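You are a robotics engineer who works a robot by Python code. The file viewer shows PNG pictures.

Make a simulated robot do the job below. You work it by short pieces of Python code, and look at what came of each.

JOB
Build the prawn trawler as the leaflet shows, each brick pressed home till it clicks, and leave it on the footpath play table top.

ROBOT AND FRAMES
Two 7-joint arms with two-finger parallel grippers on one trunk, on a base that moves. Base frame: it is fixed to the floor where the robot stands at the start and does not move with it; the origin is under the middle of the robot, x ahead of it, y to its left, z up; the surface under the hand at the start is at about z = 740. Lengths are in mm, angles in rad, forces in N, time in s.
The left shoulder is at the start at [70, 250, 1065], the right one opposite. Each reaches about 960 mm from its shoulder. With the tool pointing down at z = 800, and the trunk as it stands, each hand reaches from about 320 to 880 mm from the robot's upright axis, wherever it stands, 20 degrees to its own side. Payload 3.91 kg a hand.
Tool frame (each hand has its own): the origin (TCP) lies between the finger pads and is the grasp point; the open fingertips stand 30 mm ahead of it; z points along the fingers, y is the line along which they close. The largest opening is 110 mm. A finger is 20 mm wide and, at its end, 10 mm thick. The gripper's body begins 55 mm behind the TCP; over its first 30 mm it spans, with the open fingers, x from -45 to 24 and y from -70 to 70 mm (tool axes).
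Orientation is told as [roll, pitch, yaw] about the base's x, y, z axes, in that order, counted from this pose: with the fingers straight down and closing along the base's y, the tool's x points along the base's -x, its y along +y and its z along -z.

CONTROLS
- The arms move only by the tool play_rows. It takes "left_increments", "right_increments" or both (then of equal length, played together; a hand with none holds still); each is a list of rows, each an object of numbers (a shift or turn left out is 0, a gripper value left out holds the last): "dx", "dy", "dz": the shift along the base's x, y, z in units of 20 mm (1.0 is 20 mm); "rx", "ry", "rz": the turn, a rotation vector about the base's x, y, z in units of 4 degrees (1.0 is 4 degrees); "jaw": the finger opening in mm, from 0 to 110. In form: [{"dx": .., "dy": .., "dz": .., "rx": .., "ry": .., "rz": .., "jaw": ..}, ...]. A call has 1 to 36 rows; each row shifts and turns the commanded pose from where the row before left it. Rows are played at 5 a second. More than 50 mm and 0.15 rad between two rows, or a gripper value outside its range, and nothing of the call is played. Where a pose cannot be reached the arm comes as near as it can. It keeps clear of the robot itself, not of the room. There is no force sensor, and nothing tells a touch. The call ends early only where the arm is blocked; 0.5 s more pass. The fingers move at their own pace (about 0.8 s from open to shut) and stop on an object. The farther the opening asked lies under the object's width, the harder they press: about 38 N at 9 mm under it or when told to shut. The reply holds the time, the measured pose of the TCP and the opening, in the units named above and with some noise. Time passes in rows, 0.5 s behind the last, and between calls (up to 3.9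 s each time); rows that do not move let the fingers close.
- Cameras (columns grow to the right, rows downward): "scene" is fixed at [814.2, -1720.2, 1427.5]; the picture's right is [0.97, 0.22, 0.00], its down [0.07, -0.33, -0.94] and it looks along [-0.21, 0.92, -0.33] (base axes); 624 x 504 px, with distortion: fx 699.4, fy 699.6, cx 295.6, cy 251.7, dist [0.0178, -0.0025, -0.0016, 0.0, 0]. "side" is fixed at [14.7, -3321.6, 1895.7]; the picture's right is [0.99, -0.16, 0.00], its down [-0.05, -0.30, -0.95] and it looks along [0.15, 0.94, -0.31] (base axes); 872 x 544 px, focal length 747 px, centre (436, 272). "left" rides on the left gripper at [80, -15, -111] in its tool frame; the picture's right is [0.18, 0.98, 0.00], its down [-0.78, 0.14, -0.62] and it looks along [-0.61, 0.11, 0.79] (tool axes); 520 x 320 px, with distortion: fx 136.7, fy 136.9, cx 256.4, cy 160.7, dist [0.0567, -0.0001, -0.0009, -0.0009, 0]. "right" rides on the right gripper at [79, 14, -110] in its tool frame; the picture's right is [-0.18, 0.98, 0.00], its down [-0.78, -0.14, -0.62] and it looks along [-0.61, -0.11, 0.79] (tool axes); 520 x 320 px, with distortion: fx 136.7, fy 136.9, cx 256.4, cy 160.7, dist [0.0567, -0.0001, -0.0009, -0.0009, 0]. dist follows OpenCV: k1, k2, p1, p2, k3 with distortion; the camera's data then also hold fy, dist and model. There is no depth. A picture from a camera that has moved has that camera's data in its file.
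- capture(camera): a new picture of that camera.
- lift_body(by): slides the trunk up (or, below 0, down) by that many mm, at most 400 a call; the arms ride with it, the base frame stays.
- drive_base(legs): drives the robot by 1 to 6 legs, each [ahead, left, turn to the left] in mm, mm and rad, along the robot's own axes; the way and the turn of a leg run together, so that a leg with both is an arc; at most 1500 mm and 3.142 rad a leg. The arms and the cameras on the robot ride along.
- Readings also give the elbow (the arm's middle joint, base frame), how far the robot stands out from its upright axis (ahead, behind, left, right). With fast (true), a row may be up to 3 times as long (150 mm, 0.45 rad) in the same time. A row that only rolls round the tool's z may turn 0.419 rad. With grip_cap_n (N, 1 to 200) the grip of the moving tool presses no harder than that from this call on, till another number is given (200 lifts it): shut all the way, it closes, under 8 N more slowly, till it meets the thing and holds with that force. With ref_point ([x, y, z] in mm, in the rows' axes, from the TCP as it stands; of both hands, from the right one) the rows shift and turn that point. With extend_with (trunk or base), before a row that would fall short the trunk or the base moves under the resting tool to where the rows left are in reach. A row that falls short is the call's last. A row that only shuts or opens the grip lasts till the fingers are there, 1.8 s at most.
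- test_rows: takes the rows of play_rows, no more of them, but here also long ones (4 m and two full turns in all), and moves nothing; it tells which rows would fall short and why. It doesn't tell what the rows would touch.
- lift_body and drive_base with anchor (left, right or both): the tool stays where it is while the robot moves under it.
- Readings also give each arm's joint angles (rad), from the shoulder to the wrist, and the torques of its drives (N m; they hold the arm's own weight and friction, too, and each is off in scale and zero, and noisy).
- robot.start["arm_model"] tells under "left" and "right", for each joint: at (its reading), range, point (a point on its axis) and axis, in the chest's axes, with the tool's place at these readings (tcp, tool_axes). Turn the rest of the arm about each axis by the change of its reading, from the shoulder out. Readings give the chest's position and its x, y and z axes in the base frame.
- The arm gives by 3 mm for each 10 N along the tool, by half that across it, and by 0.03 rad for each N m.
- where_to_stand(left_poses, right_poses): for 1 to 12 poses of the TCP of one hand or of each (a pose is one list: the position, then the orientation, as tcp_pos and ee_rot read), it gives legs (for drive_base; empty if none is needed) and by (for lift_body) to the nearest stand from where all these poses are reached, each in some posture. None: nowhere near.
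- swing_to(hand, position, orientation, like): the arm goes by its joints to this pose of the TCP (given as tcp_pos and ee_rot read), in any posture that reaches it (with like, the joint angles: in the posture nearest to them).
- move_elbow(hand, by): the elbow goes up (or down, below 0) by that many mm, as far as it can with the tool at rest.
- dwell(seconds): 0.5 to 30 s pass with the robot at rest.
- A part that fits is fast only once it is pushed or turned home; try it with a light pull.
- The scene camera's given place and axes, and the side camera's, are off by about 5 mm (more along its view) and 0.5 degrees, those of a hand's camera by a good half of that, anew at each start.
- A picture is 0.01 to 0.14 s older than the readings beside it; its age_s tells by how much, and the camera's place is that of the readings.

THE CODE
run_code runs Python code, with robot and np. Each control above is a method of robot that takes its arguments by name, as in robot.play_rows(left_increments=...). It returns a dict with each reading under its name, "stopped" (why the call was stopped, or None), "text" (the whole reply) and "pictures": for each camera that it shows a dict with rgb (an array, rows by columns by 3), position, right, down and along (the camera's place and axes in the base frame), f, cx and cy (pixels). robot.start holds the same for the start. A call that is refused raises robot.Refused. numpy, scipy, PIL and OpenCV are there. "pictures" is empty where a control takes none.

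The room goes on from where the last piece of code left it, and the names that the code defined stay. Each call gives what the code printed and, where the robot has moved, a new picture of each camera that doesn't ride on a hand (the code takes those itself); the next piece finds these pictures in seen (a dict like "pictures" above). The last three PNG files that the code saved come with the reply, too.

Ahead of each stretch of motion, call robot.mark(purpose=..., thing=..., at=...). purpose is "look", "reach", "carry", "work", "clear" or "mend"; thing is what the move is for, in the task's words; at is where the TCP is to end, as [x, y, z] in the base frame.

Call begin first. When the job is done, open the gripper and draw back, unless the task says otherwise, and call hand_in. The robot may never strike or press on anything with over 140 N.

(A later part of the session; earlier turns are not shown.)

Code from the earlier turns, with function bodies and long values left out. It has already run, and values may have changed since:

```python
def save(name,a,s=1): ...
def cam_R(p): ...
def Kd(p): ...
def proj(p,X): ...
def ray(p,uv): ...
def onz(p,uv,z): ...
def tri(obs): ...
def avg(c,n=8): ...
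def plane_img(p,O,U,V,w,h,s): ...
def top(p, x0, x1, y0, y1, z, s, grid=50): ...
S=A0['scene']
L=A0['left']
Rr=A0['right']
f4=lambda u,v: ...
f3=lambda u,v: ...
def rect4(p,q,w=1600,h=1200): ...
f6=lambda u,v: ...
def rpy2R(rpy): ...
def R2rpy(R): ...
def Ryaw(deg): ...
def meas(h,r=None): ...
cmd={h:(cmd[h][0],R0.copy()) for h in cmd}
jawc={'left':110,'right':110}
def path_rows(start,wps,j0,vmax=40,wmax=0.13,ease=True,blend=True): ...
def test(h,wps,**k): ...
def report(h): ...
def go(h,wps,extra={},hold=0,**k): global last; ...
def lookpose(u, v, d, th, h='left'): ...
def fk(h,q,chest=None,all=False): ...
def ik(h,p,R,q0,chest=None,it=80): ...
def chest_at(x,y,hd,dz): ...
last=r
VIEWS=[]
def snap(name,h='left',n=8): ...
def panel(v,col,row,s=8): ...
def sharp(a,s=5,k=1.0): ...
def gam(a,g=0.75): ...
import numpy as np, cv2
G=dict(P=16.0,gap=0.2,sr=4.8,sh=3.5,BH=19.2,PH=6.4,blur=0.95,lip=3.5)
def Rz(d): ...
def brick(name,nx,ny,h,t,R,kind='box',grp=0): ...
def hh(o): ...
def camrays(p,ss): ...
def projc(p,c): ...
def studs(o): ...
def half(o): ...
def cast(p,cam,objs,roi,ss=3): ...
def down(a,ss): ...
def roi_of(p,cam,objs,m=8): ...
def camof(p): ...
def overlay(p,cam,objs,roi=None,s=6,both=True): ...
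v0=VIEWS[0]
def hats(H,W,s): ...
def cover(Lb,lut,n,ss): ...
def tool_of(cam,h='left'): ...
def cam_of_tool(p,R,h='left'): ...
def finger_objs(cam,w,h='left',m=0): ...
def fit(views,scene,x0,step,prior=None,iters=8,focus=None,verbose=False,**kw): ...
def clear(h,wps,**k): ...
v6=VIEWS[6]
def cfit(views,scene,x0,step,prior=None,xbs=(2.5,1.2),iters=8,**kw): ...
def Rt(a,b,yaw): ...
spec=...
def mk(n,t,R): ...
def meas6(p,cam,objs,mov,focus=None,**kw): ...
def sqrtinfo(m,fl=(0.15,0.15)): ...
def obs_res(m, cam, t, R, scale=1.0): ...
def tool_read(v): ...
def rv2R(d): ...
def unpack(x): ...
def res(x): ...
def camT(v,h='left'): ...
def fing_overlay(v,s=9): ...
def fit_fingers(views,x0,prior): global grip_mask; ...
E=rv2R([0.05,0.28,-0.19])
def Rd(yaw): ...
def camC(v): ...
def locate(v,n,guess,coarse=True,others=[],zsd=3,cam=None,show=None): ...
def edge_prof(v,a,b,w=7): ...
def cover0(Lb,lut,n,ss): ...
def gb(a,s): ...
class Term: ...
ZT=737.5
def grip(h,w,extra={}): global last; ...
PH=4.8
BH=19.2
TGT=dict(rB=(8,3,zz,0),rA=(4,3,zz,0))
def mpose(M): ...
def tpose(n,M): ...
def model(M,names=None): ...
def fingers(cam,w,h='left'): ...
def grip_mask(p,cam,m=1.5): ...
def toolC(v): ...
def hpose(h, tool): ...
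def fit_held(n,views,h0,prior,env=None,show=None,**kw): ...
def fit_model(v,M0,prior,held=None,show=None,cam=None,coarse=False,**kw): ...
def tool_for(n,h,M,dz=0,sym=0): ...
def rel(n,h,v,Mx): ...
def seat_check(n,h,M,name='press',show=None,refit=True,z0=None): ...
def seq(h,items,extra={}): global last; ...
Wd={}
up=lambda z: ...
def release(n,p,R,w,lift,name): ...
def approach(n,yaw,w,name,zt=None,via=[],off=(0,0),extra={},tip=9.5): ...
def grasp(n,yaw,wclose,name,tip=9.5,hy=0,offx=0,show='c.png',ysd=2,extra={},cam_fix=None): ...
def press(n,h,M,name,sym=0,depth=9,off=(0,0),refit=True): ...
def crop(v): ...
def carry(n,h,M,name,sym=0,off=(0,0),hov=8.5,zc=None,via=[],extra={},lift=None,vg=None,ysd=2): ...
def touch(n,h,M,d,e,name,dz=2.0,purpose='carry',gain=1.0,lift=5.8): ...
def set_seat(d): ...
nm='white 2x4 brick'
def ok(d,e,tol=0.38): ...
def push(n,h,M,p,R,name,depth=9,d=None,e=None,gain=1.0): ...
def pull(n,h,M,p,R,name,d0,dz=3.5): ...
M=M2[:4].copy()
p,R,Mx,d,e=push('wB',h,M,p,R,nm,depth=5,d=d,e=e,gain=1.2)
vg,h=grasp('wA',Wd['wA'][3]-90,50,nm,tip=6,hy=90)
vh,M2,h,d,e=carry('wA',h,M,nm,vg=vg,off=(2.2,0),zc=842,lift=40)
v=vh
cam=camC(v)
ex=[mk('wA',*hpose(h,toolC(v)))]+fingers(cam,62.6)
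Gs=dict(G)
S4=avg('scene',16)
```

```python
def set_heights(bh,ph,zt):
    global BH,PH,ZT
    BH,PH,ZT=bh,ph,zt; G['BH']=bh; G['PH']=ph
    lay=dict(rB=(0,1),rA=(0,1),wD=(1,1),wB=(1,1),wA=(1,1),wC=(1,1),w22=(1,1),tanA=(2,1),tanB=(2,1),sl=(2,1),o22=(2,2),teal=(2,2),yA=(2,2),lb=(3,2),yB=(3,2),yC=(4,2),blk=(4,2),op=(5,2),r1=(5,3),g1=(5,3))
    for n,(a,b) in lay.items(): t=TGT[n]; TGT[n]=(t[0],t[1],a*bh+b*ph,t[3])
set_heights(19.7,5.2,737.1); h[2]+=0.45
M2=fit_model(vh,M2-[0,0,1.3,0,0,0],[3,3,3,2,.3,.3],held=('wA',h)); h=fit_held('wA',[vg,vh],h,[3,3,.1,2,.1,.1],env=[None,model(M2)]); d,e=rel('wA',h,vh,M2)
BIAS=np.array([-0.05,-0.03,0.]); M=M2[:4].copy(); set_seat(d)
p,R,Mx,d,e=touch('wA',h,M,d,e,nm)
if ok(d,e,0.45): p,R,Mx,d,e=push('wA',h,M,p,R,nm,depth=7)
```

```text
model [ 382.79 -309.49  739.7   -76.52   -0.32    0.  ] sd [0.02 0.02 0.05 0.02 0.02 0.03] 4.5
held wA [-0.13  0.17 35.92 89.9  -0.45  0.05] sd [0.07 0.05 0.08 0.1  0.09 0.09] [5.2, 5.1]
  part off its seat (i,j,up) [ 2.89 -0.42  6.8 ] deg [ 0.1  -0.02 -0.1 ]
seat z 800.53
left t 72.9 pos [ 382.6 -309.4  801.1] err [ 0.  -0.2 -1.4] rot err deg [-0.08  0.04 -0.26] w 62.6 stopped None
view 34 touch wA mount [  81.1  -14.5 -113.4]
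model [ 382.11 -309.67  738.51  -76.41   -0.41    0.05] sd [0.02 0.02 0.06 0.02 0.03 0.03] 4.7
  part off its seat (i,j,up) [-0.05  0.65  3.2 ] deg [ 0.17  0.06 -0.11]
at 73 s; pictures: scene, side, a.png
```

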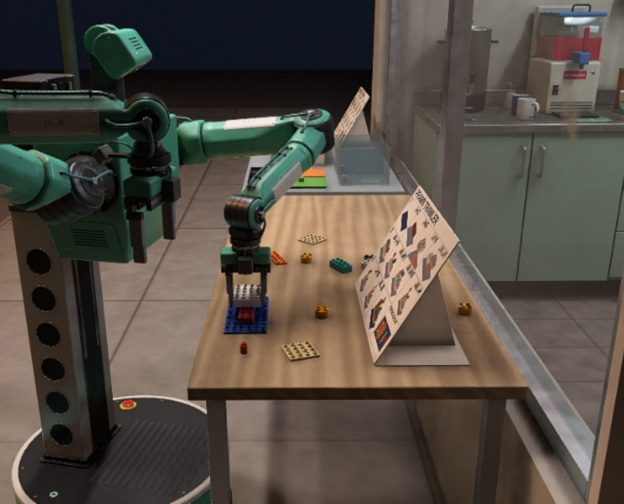

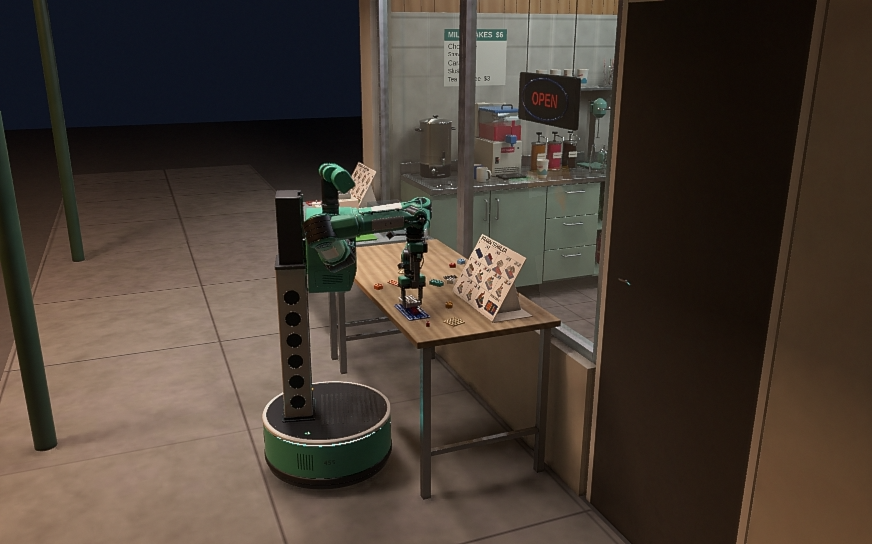

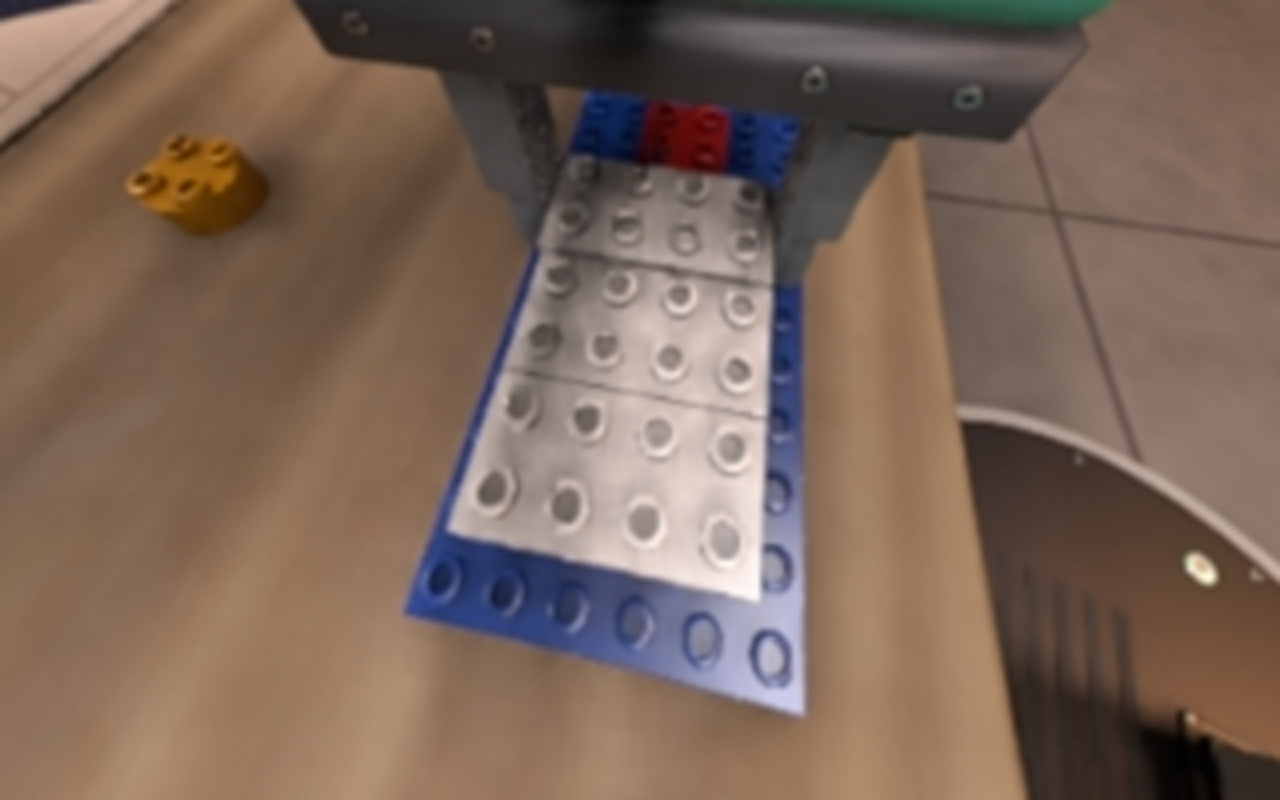

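```python
p,R,Mx,d,e=touch('wA',h,M,d,e,nm,lift=4.6,dz=1.2)
if ok(d,e,0.45): p,R,Mx,d,e=push('wA',h,M,p,R,nm,depth=7.5)
```

```text
left t 73.9 pos [ 381.6 -308.1  801.2] err [-0.3  1.3 -0.5] rot err deg [-0.08  0.04 -0.37] w 62.6 stopped None
view 35 touch wA mount [  81.1  -15.7 -110.8]
model [ 382.18 -309.22  738.51  -76.28   -0.36    0.03] sd [0.02 0.02 0.06 0.02 0.03 0.03] 4.3
  part off its seat (i,j,up) [ 0.34 -0.19  2.4 ] deg [ 0.14  0.02 -0.12]
left t 74.8 pos [ 381.1 -308.5  797.3] err [-0.8  0.9  4.3] rot err deg [-0.12  0.21 -0.37] w 62.6 stopped None
view 36 press wA mount [  80.5  -14.9 -111.4]
model [ 382.18 -309.17  733.02  -76.26   -0.25   -0.05] sd [0.02 0.02 0.05 0.01 0.03 0.03] 4.6
  part off its seat (i,j,up) [ 0.33 -0.15 -0.81] deg [ 0.03 -0.07 -0.14]
  force about 22 N [18.92, -0.11, 6.5, -0.42, 0.16, -0.28, 0.18]
at 75 s; pictures: scene, side, a.png
```

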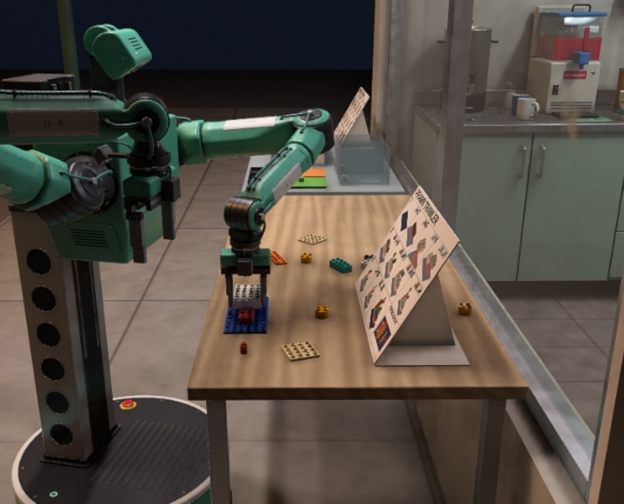

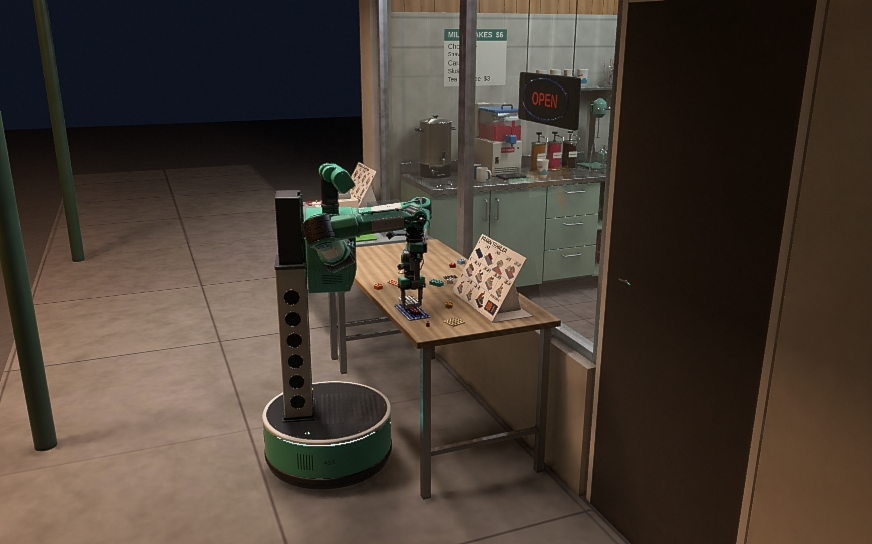

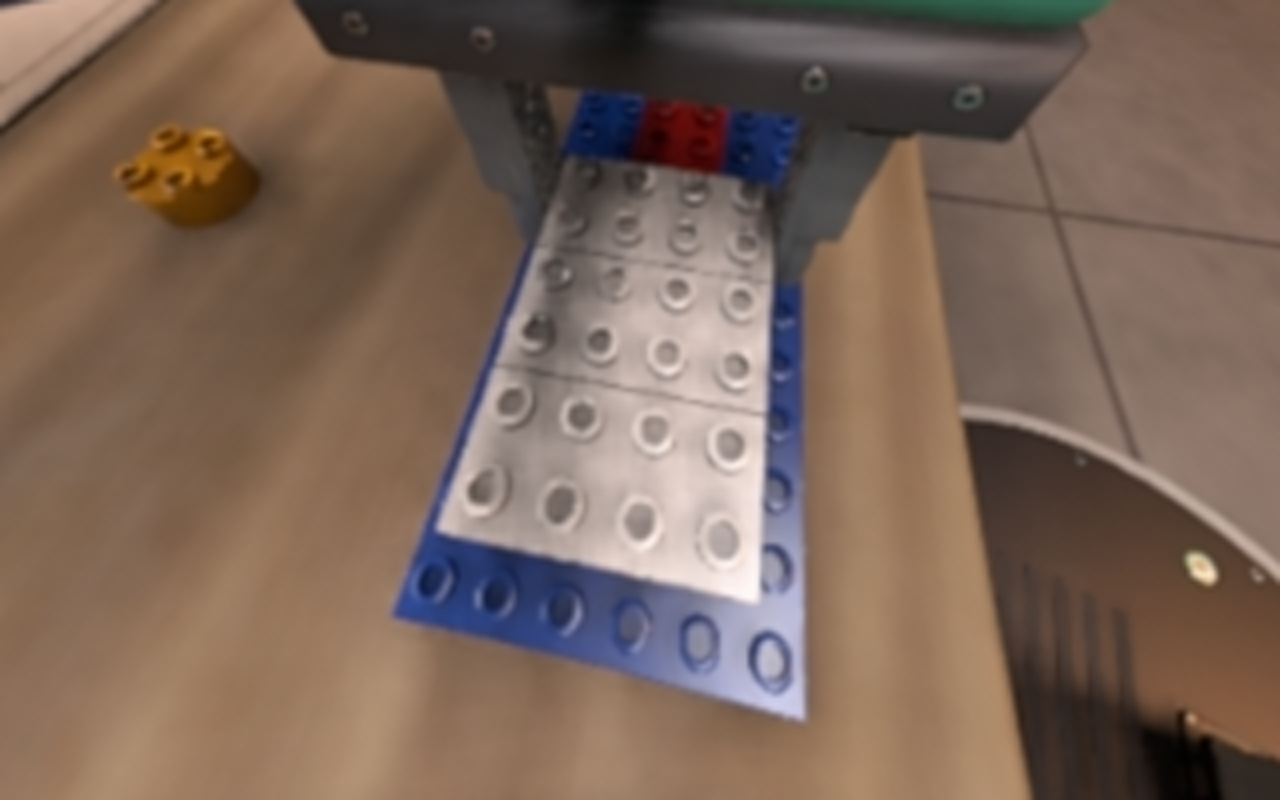

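```python
good,pz=pull('wA',h,M,p,R,nm,d)
def pdict(v,cam=None):
    cam=cam or camC(v); q={k:v[k] for k in ['f','fy','cx','cy','dist','rgb']}; q.update(position=cam[0],right=cam[1][0],down=cam[1][1],along=cam[1][2]); return q
r3=lambda u,v:np.array([519-((u+.5)/3-.5),319-((v+.5)/3-.5)])
pL,p0_,p1_,p6_=pdict(L),pdict(v0),pdict(VIEWS[1]),pdict(v6)
print('BL',onz(pL,f3(685,366),740),onz(p0_,r3(652,558),740))
print('BR',onz(pL,f3(273,380),740),onz(p6_,r3(614,425),740),tri([(pL,f3(273,380)),(p6_,r3(614,425))]))
print('TR',tri([(pL,f3(82,718)),(p1_,r3(1243,597))]))
print('base back-left',onz(pL,f3(711,500),739))
print('TL',tri([(p1_,r3(362,603)),(Rr,f3(1322,722)),(S,f4(916,62))]))
print('wC',Wd['wC'])
```

```text
left t 75.7 pos [ 381.2 -307.7  801.1] err [-0.7  1.7 -2.1] rot err deg [-0.03  0.11 -0.37] w 62.6 stopped None
view 37 pull wA mount [  80.8  -14.1 -110.7]
model [ 382.2  -309.17  743.27  -76.25   -0.26   -0.1 ] sd [0.02 0.02 0.06 0.01 0.03 0.03] 4.4
  part off its seat (i,j,up) [ 0.33 -0.15 -0.86] deg [-0.01 -0.05 -0.15]
  model lifted by 3.6 HOLDS
BL [602.24772109 -73.34617448 740.        ] [600.35158114 -74.81082287 740.        ]
BR [ 698.24894582 -483.15782855  740.        ] [ 701.12876885 -487.96063252  740.        ] (array([ 703.79013832, -491.29746191,  734.24802046]), [array([-0.4,  0.4]), array([-0.4, -0.5])])
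TR (array([ 833.63729202, -439.62541841, 1004.15536212]), [array([-1.5,  0.2]), array([ 1.1, -0.7])])
base back-left [784.88451938 -30.44538247 739.        ]
TL (array([ 737.89140173,  -49.47088185, 1006.80071729]), [array([2.5, 2. ]), array([2.2, 2.6]), array([0.3, 3.2])])
wC [721.72532052  34.42825229 737.42065182  61.86156601]
at 76 s; pictures: scene, side, b.png
```

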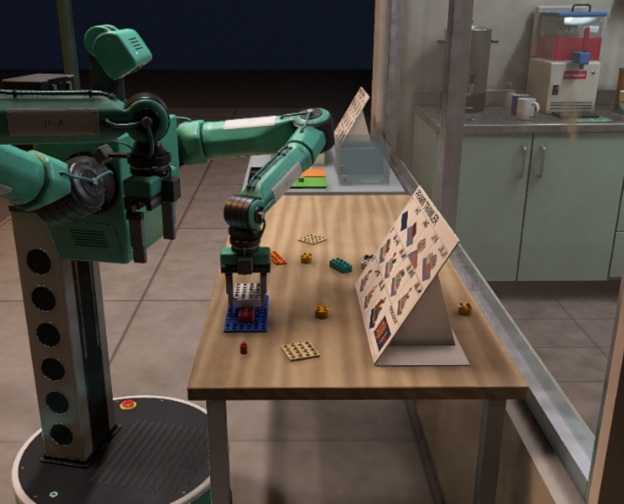

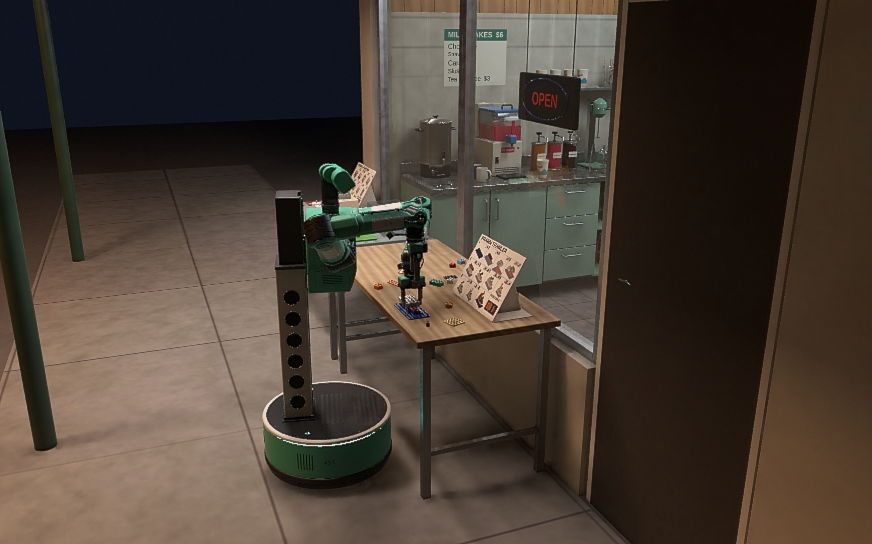

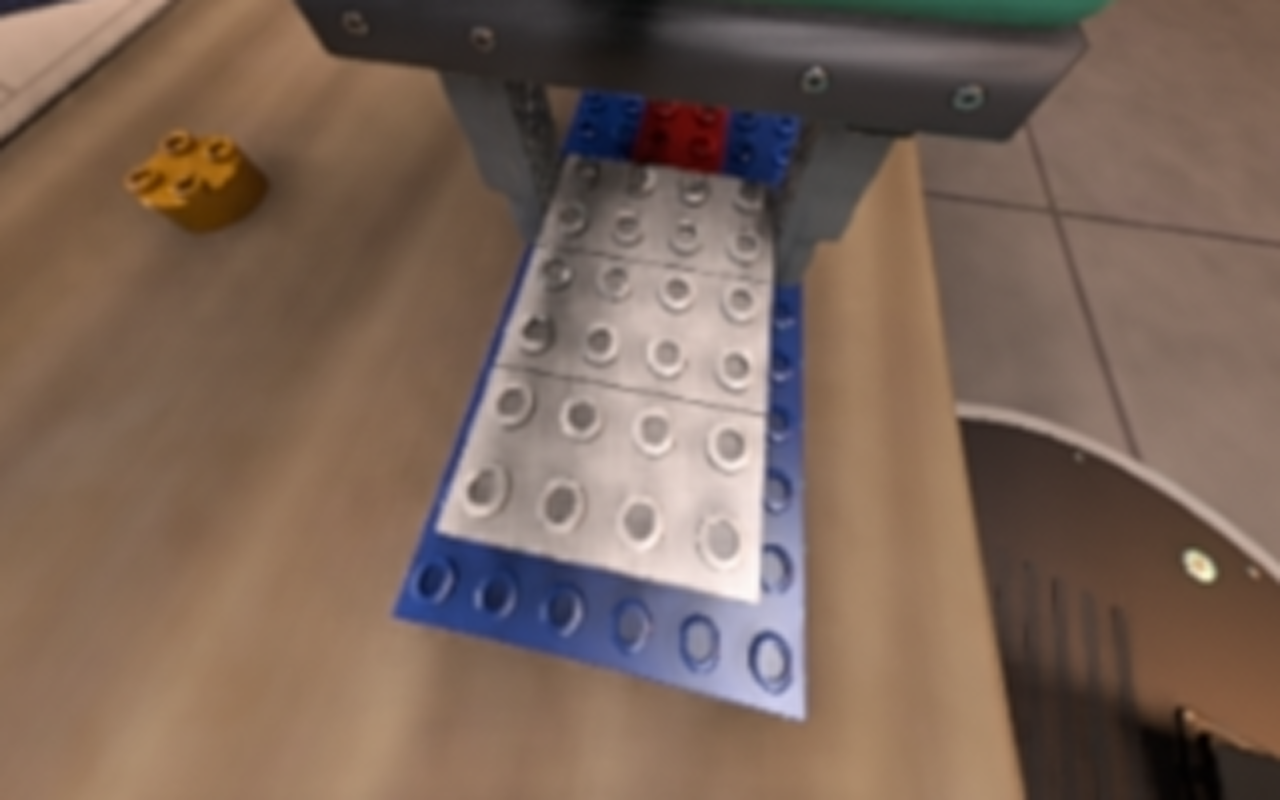

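```python
BLc=np.array([601,-74,740.]); U=np.array([0.232,-0.973,0]); U/=np.linalg.norm(U); XP=np.array([-U[1],U[0],0]); TL=BLc+XP*146+up(266); D=(BLc-TL)/np.linalg.norm(BLc-TL); N=np.cross(D,U); LW=422; LH=np.linalg.norm(BLc-TL)
def boxpts(xs,ys,zs,n=5): return np.array([[x,y,z] for x in np.linspace(*xs,3) for y in np.linspace(*ys,n) for z in np.linspace(*zs,3)])
def cylpts(r,zs): return np.array([[r*np.cos(a),r*np.sin(a),z] for a in np.arange(12)*np.pi/6 for z in zs])
def hand_pts(w): return np.r_[boxpts((-10,10),(w/2,w/2+14),(-55,30),2),boxpts((-10,10),(-w/2-14,-w/2),(-55,30),2),boxpts((-26,26),(-70,70),(-115,-55),7),boxpts((-47,-26),(-25,25),(-115,-52),3),boxpts((62,105),(-35,10),(-135,-92),3),cylpts(45,[-120,-150]),cylpts(58,[-170,-200,-235])]
def leaf_dist(X):
    u=(X-TL)@U; v=(X-TL)@D; n=(X-TL)@N
    d=np.sqrt(np.maximum(0,np.maximum(-u,u-LW))**2+np.maximum(0,np.maximum(-v,v-LH))**2+n**2)
    return d
def clear(h,wps,**k):
    rows,poses,j=path_rows(cmd[h],wps,jawc[h],**k); ds=[]
    for p,R in poses: ds.append(leaf_dist(hand_pts(max(j,jawc[h]))@R.T+p).min())
    print('leaflet clearance %.0f (row %d of %d), at the end %.0f'%(min(ds),np.argmin(ds),len(rows),ds[-1])); return min(ds)
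release('wA',pz,R,80,32,nm)
yw=Wd['wC'][3]-90
wps=[(np.array([520,20,845.]),Rd(-45),80,42),(np.array([705,52,822.]),Rd(yw),80,42),(np.array([721.7,34.4,805.]),Rd(yw),None,20),(np.array([721.7,34.4,773.]),Rd(yw),None,20)]
clear('left',wps); clear('left',[(wps[-1][0],wps[-1][1])])
q,e_,m_=ik('left',wps[-1][0],Ryaw(yw),last['left_joint angles']); print(q.round(2),fk('left',q,all=True)[2].round())
```

```text
left t 77.3 pos [ 381.7 -308.   829.1] err [-0.2  1.4 -2.6] rot err deg [ 0.06  0.2  -0.32] w 79.7 stopped None
leaflet clearance 18 (row 15 of 18), at the end 21
leaflet clearance 0 (row 9 of 14), at the end 21
[ 1.43  0.62 -1.6   1.2   1.51 -1.43  0.09] [[  71.  -73. 1063.]
 [  71.    2. 1063.]
 [ 168.   72. 1050.]
 [ 405.  219. 1017.]
 [ 513.  171.  999.]
 [ 722.   34.  963.]
 [ 722.   34.  908.]]
at 77 s; pictures: scene, side
```

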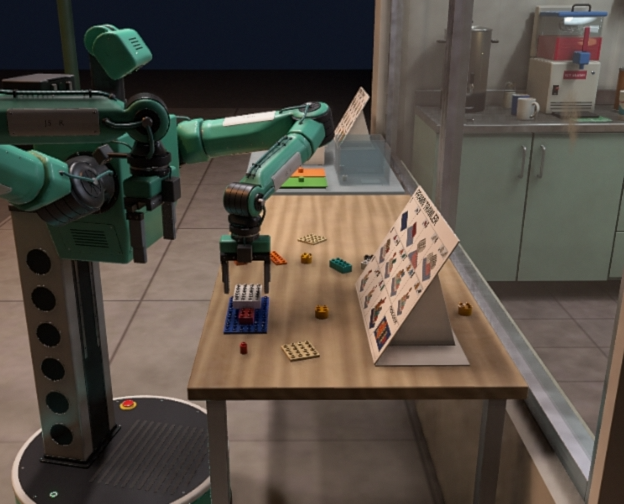

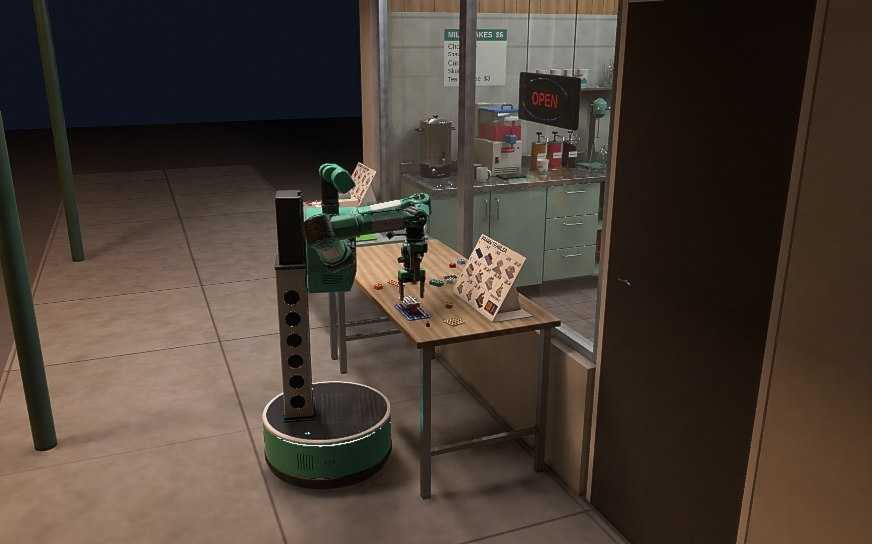

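```python
wps=[(np.array([510,10,845.]),Rd(-45),80,42),(np.array([660,66,826.]),Rd(yw),80,42),(np.array([716,52,806.]),Rd(yw),None,25)]
clear('left',wps)
robot.mark(purpose='reach',thing=nm,at=[722,34,773])
seq('left',[('path',wps)])
v=snap('pre wC'); Wd['wC']=locate(v,'wC',np.r_[Wd['wC'][:2],ZT,Wd['wC'][3]],show='b.png')
im=v['rgb'].copy(); q=pdict(v)
for a,b in [(BLc,TL),(BLc,BLc+U*200)]:
    for t in np.linspace(0,1,40): u=proj(q,a+(b-a)*t); cv2.circle(im,(int(round(u[0])),int(round(u[1]))),0,(0,255,0),1)
save('a.png',im[::-1,::-1],3)
```

```text
leaflet clearance 29 (row 15 of 16), at the end 29
left t 80.8 pos [715.4  53.6 805.5] err [-0.6  1.6 -0.5] rot err deg [-0.13  0.18 -0.47] w 79.7 stopped None
view 38 pre wC mount [  80.4  -14.2 -110.9]
wC [724.7   32.96 736.66  61.79] sd [0.16 0.1  0.25 0.17] rms 4.8
at 81 s; pictures: scene, side, b.png, a.png
```

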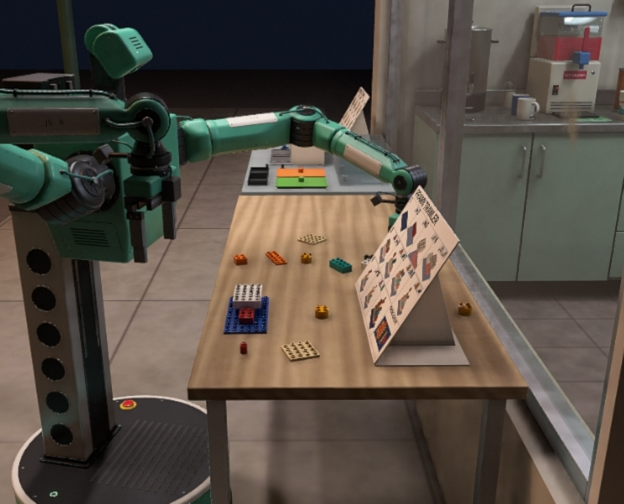

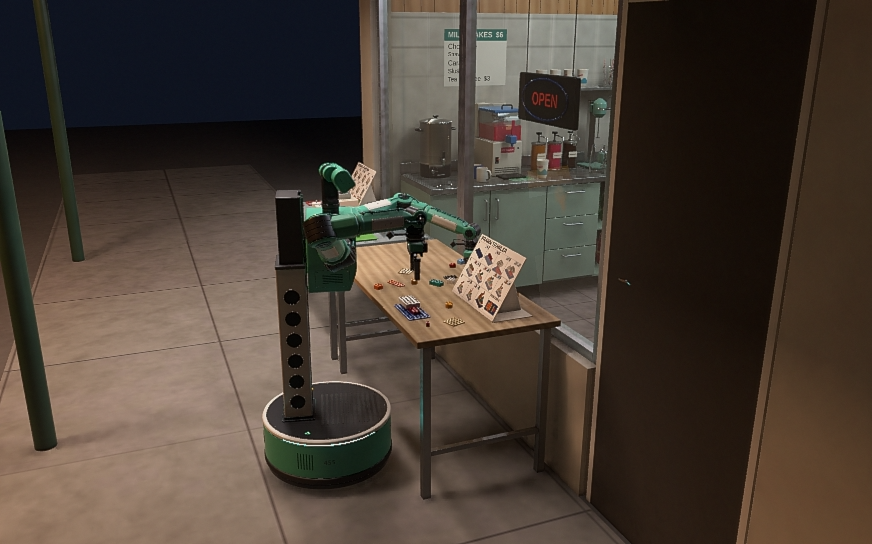

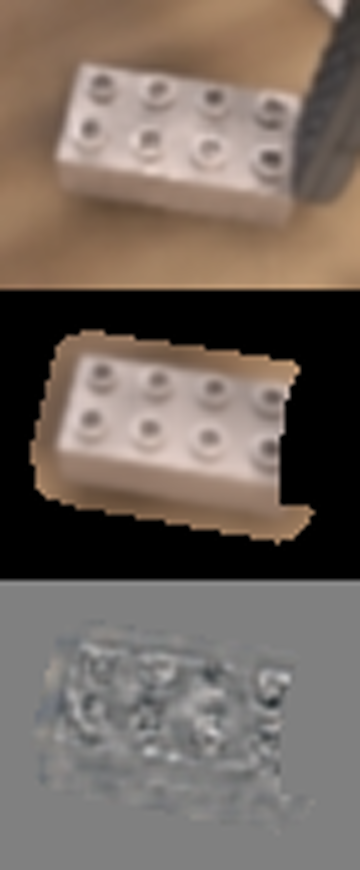

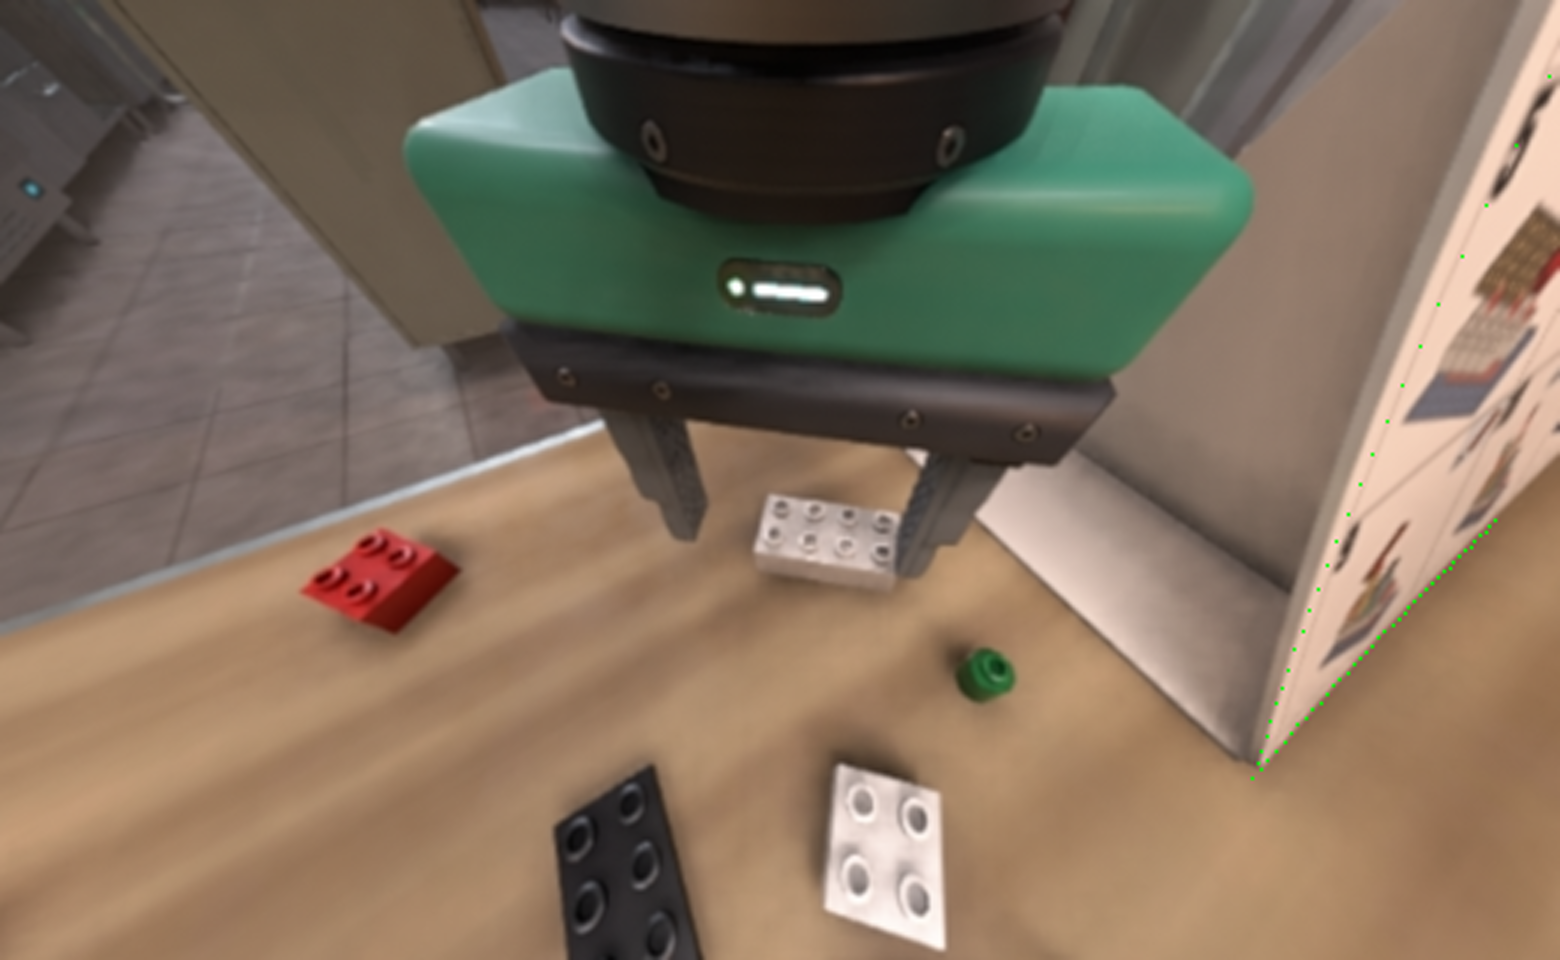

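```python
def grasp(n,yaw,wclose,name,tip=9.5,hy=0,offx=0,show='c.png',ysd=2,extra={},pre=None,vd=12):
    x=Wd[n]; v=VIEWS[-1]
    C=camC(v)[0]; tp=np.r_[x[:2],x[2]+G[spec[n][2]]]; tp=C+(tp-C)*(ZT+G[spec[n][2]]-C[2])/(tp[2]-C[2])
    R=Rd(yaw); pg=np.r_[tp[:2],ZT+tip+30]-(E@R)@[offx+0.3,0.2,0]
    robot.mark(purpose='reach',thing=name,at=pg.round().tolist())
    wps=[(pg+up(pre or 14),R,None,18),(pg,R,None,vd)]; clear('left',wps)
    seq('left',[('path',wps),('hold',1),('jaw',wclose)],extra)
    vg=snap('grip '+n)
    h=fit_held(n,[vg],[offx+0.3,0.2,30+tip,hy,0,0],[3,1,.1,ysd,.1,.1],show=show)
    return vg,h
vpre=VIEWS[-1]
for n in ['w22','blk','g1']: Wd[n]=locate(vpre,n,np.r_[Wd[n][:2]+[2,-1],ZT,Wd[n][3]],zsd=.5)
vg,h=grasp('wC',Wd['wC'][3]-90,50,nm,tip=6,hy=90,pre=29)
Rn=cmd['left'][1]
via=[(cmd['left'][0]+[-4,6,16],Rn,None,16),(np.array([690,58,822.]),Rn,None,30),(np.array([640,62,830.]),Rn,None,42),(np.array([505,5,842.]),Rd(-45),None,42)]
vh,M2,h,d,e=carry('wC',h,M,nm,vg=vg,off=(2.2,0),zc=842,lift=0,via=via)
```

```text
w22 [621.31  56.11 737.91  60.14] sd [0.03 0.04 0.15 0.08] rms 4.7
blk [630.11 133.37 736.61  10.79] sd [0.03 0.05 0.12 0.07] rms 2.8
g1 [652.09  -4.52 734.44   4.77] sd [0.07 0.18 0.34 1.87] rms 3.0
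leaflet clearance 19 (row 3 of 5), at the end 19
left t 82.7 pos [723.9  34.7 770.9] err [-0.7  1.9 -2.2] rot err deg [-0.08  0.16 -0.29] w 62.8 stopped None
view 39 grip wC mount [  79.6  -14.8 -111.4]
held wC [ 1.35  0.2  35.95 90.05 -0.09  0.05] sd [0.08 0.09 0.09 0.14 0.1  0.1 ] [4.6]
leaflet clearance 22 (row 0 of 21), at the end 231
left t 87.2 pos [ 389.6 -342.7  807.5] err [-0.9  1.1 -1.5] rot err deg [-0.06  0.32 -0.15] w 62.8 stopped None
view 40 hover wC mount [  80.4  -14.8 -111.5]
model [ 382.65 -309.5   738.51  -76.57   -0.21    0.02] sd [0.02 0.02 0.04 0.02 0.02 0.02] 5.1
held wC [ 1.41  0.18 35.76 90.06 -0.19  0.09] sd [0.07 0.07 0.09 0.12 0.09 0.09] [4.5, 5.7]
  part off its seat (i,j,up) [ 1.84 -0.24  9.75] deg [0.1  0.11 0.33]
at 87 s; pictures: scene, side, a.png, b.png, c.png
```

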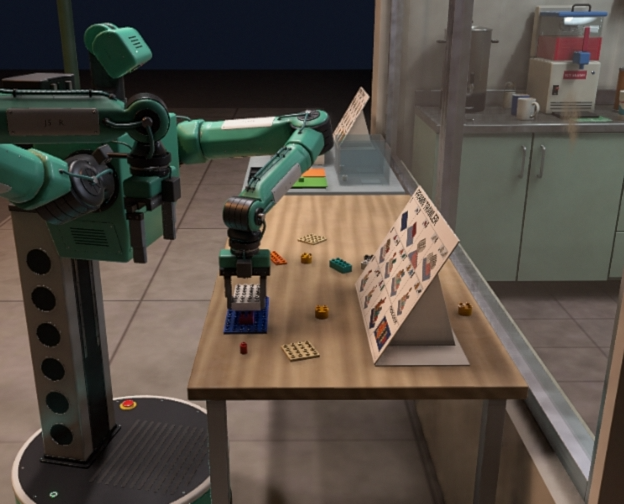

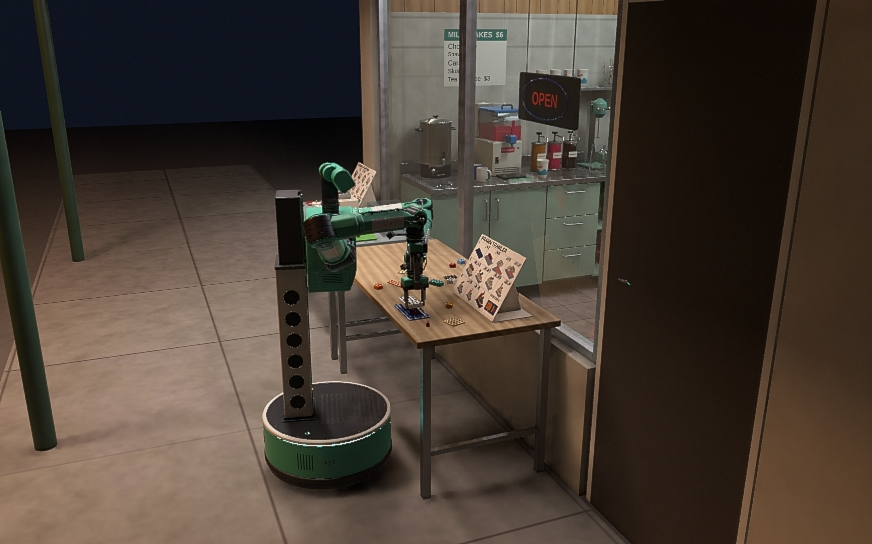

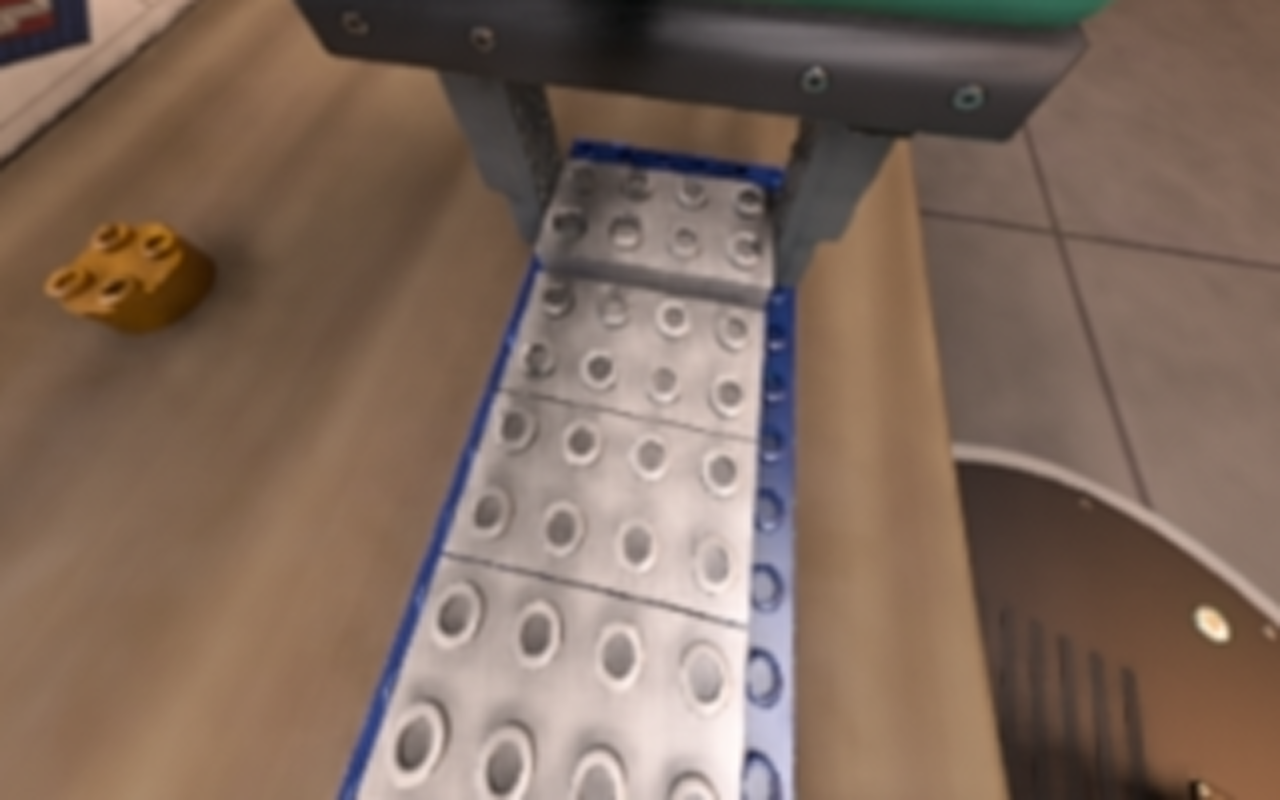

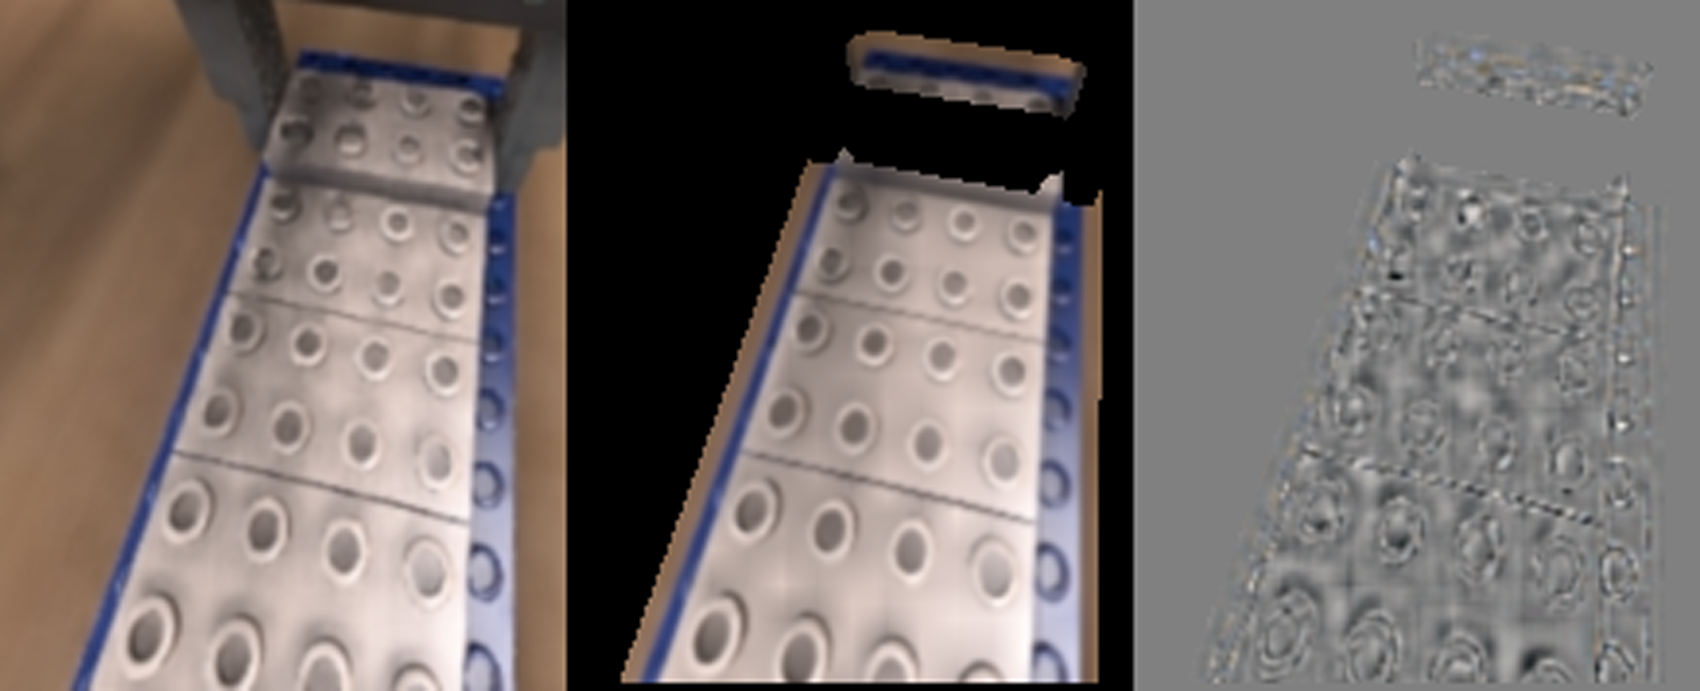

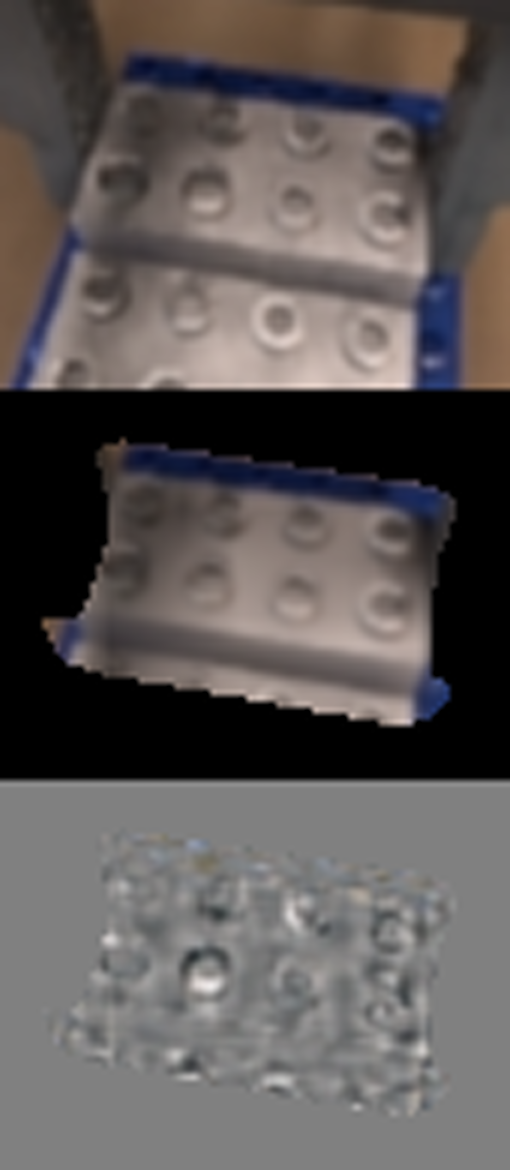

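```python
BIAS=np.array([0.1,-0.08,0.]); M=M2[:4].copy(); set_seat(d)
p,R,Mx,d,e=touch('wC',h,M,d,e,nm,dz=1.3)
if ok(d,e,0.45): p,R,Mx,d,e=push('wC',h,M,p,R,nm,depth=7.5)
```

```text
seat z 799.29
left t 88.4 pos [ 390.1 -341.5  800. ] err [-0.1  0.6 -0.6] rot err deg [ 0.03  0.23 -0.22] w 62.8 stopped None
view 41 touch wC mount [  81.1  -14.6 -111.3]
model [ 382.52 -309.28  737.23  -76.43   -0.05    0.03] sd [0.02 0.02 0.04 0.02 0.02 0.02] 5.3
  part off its seat (i,j,up) [ 0.25 -0.06  2.68] deg [ 0.08 -0.05 -0.14]
left t 89.3 pos [ 391.6 -340.4  797.5] err [1.4 1.7 5.7] rot err deg [ 0.04  0.17 -0.22] w 62.8 stopped None
view 42 press wC mount [  79.8  -16.  -112.1]
model [ 382.49 -309.23  731.65  -76.46   -0.06    0.01] sd [0.02 0.02 0.03 0.01 0.02 0.02] 5.0
  part off its seat (i,j,up) [ 0.3  -0.01 -0.55] deg [ 0.06 -0.04 -0.11]
  force about 23 N [17.71, -1.46, 7.57, 0.01, 0.07, 0.12, 0.14]
at 89 s; pictures: scene, side, a.png
```

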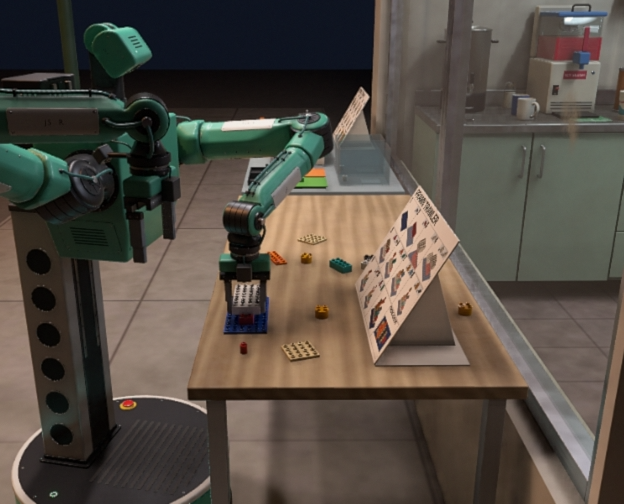

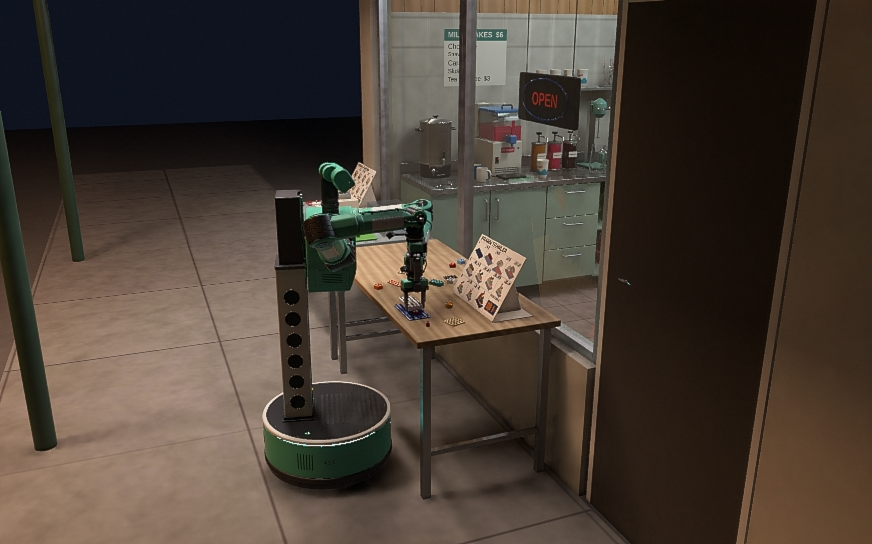

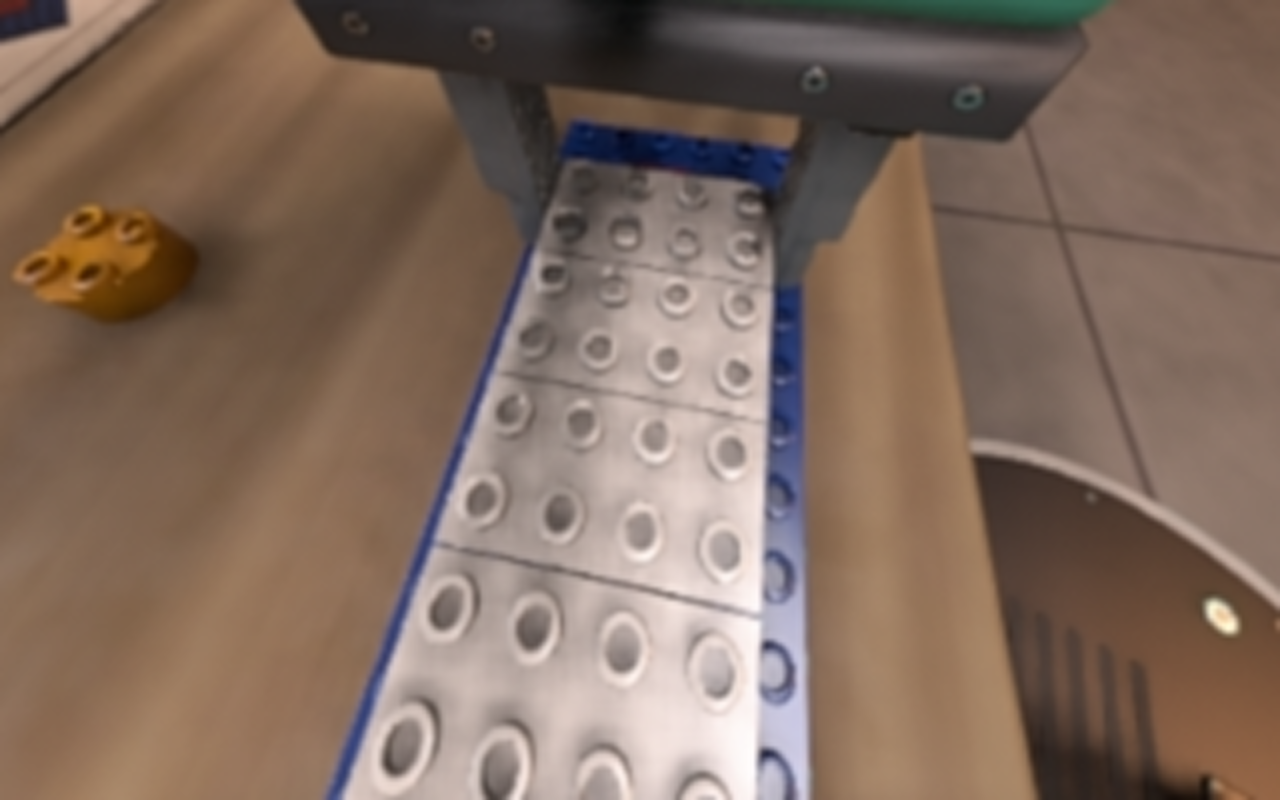

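```python
M[:2]=Mx[:2]; M[3]=Mx[3]
release('wC',p+up(d[2]),R,80,32,nm)
nm='white 2x2 brick'; yw=Wd['w22'][3]-180
v=approach('w22',yw,48,nm,tip=6,zt=822,via=[(np.array([500,-40,838.]),Rd(-105),48,42)])
```

```text
left t 91.4 pos [ 388.7 -341.4  829.3] err [-1.5  0.7 -1.4] rot err deg [ 0.03  0.23 -0.22] w 80.0 stopped None
leaflet clearance 46 (row 10 of 13), at the end 55
left t 95.0 pos [621.6  55.8 804.7] err [ 0.3 -0.3 -0.7] rot err deg [ 0.25  0.17 -0.13] w 47.9 stopped None
view 43 pre w22 mount [  79.2  -15.6 -109.5]
w22 [617.95  56.92 737.44  60.18] sd [0.09 0.14 0.27 0.23] rms 4.2
at 95 s; pictures: scene, side, b.png, a.png
```

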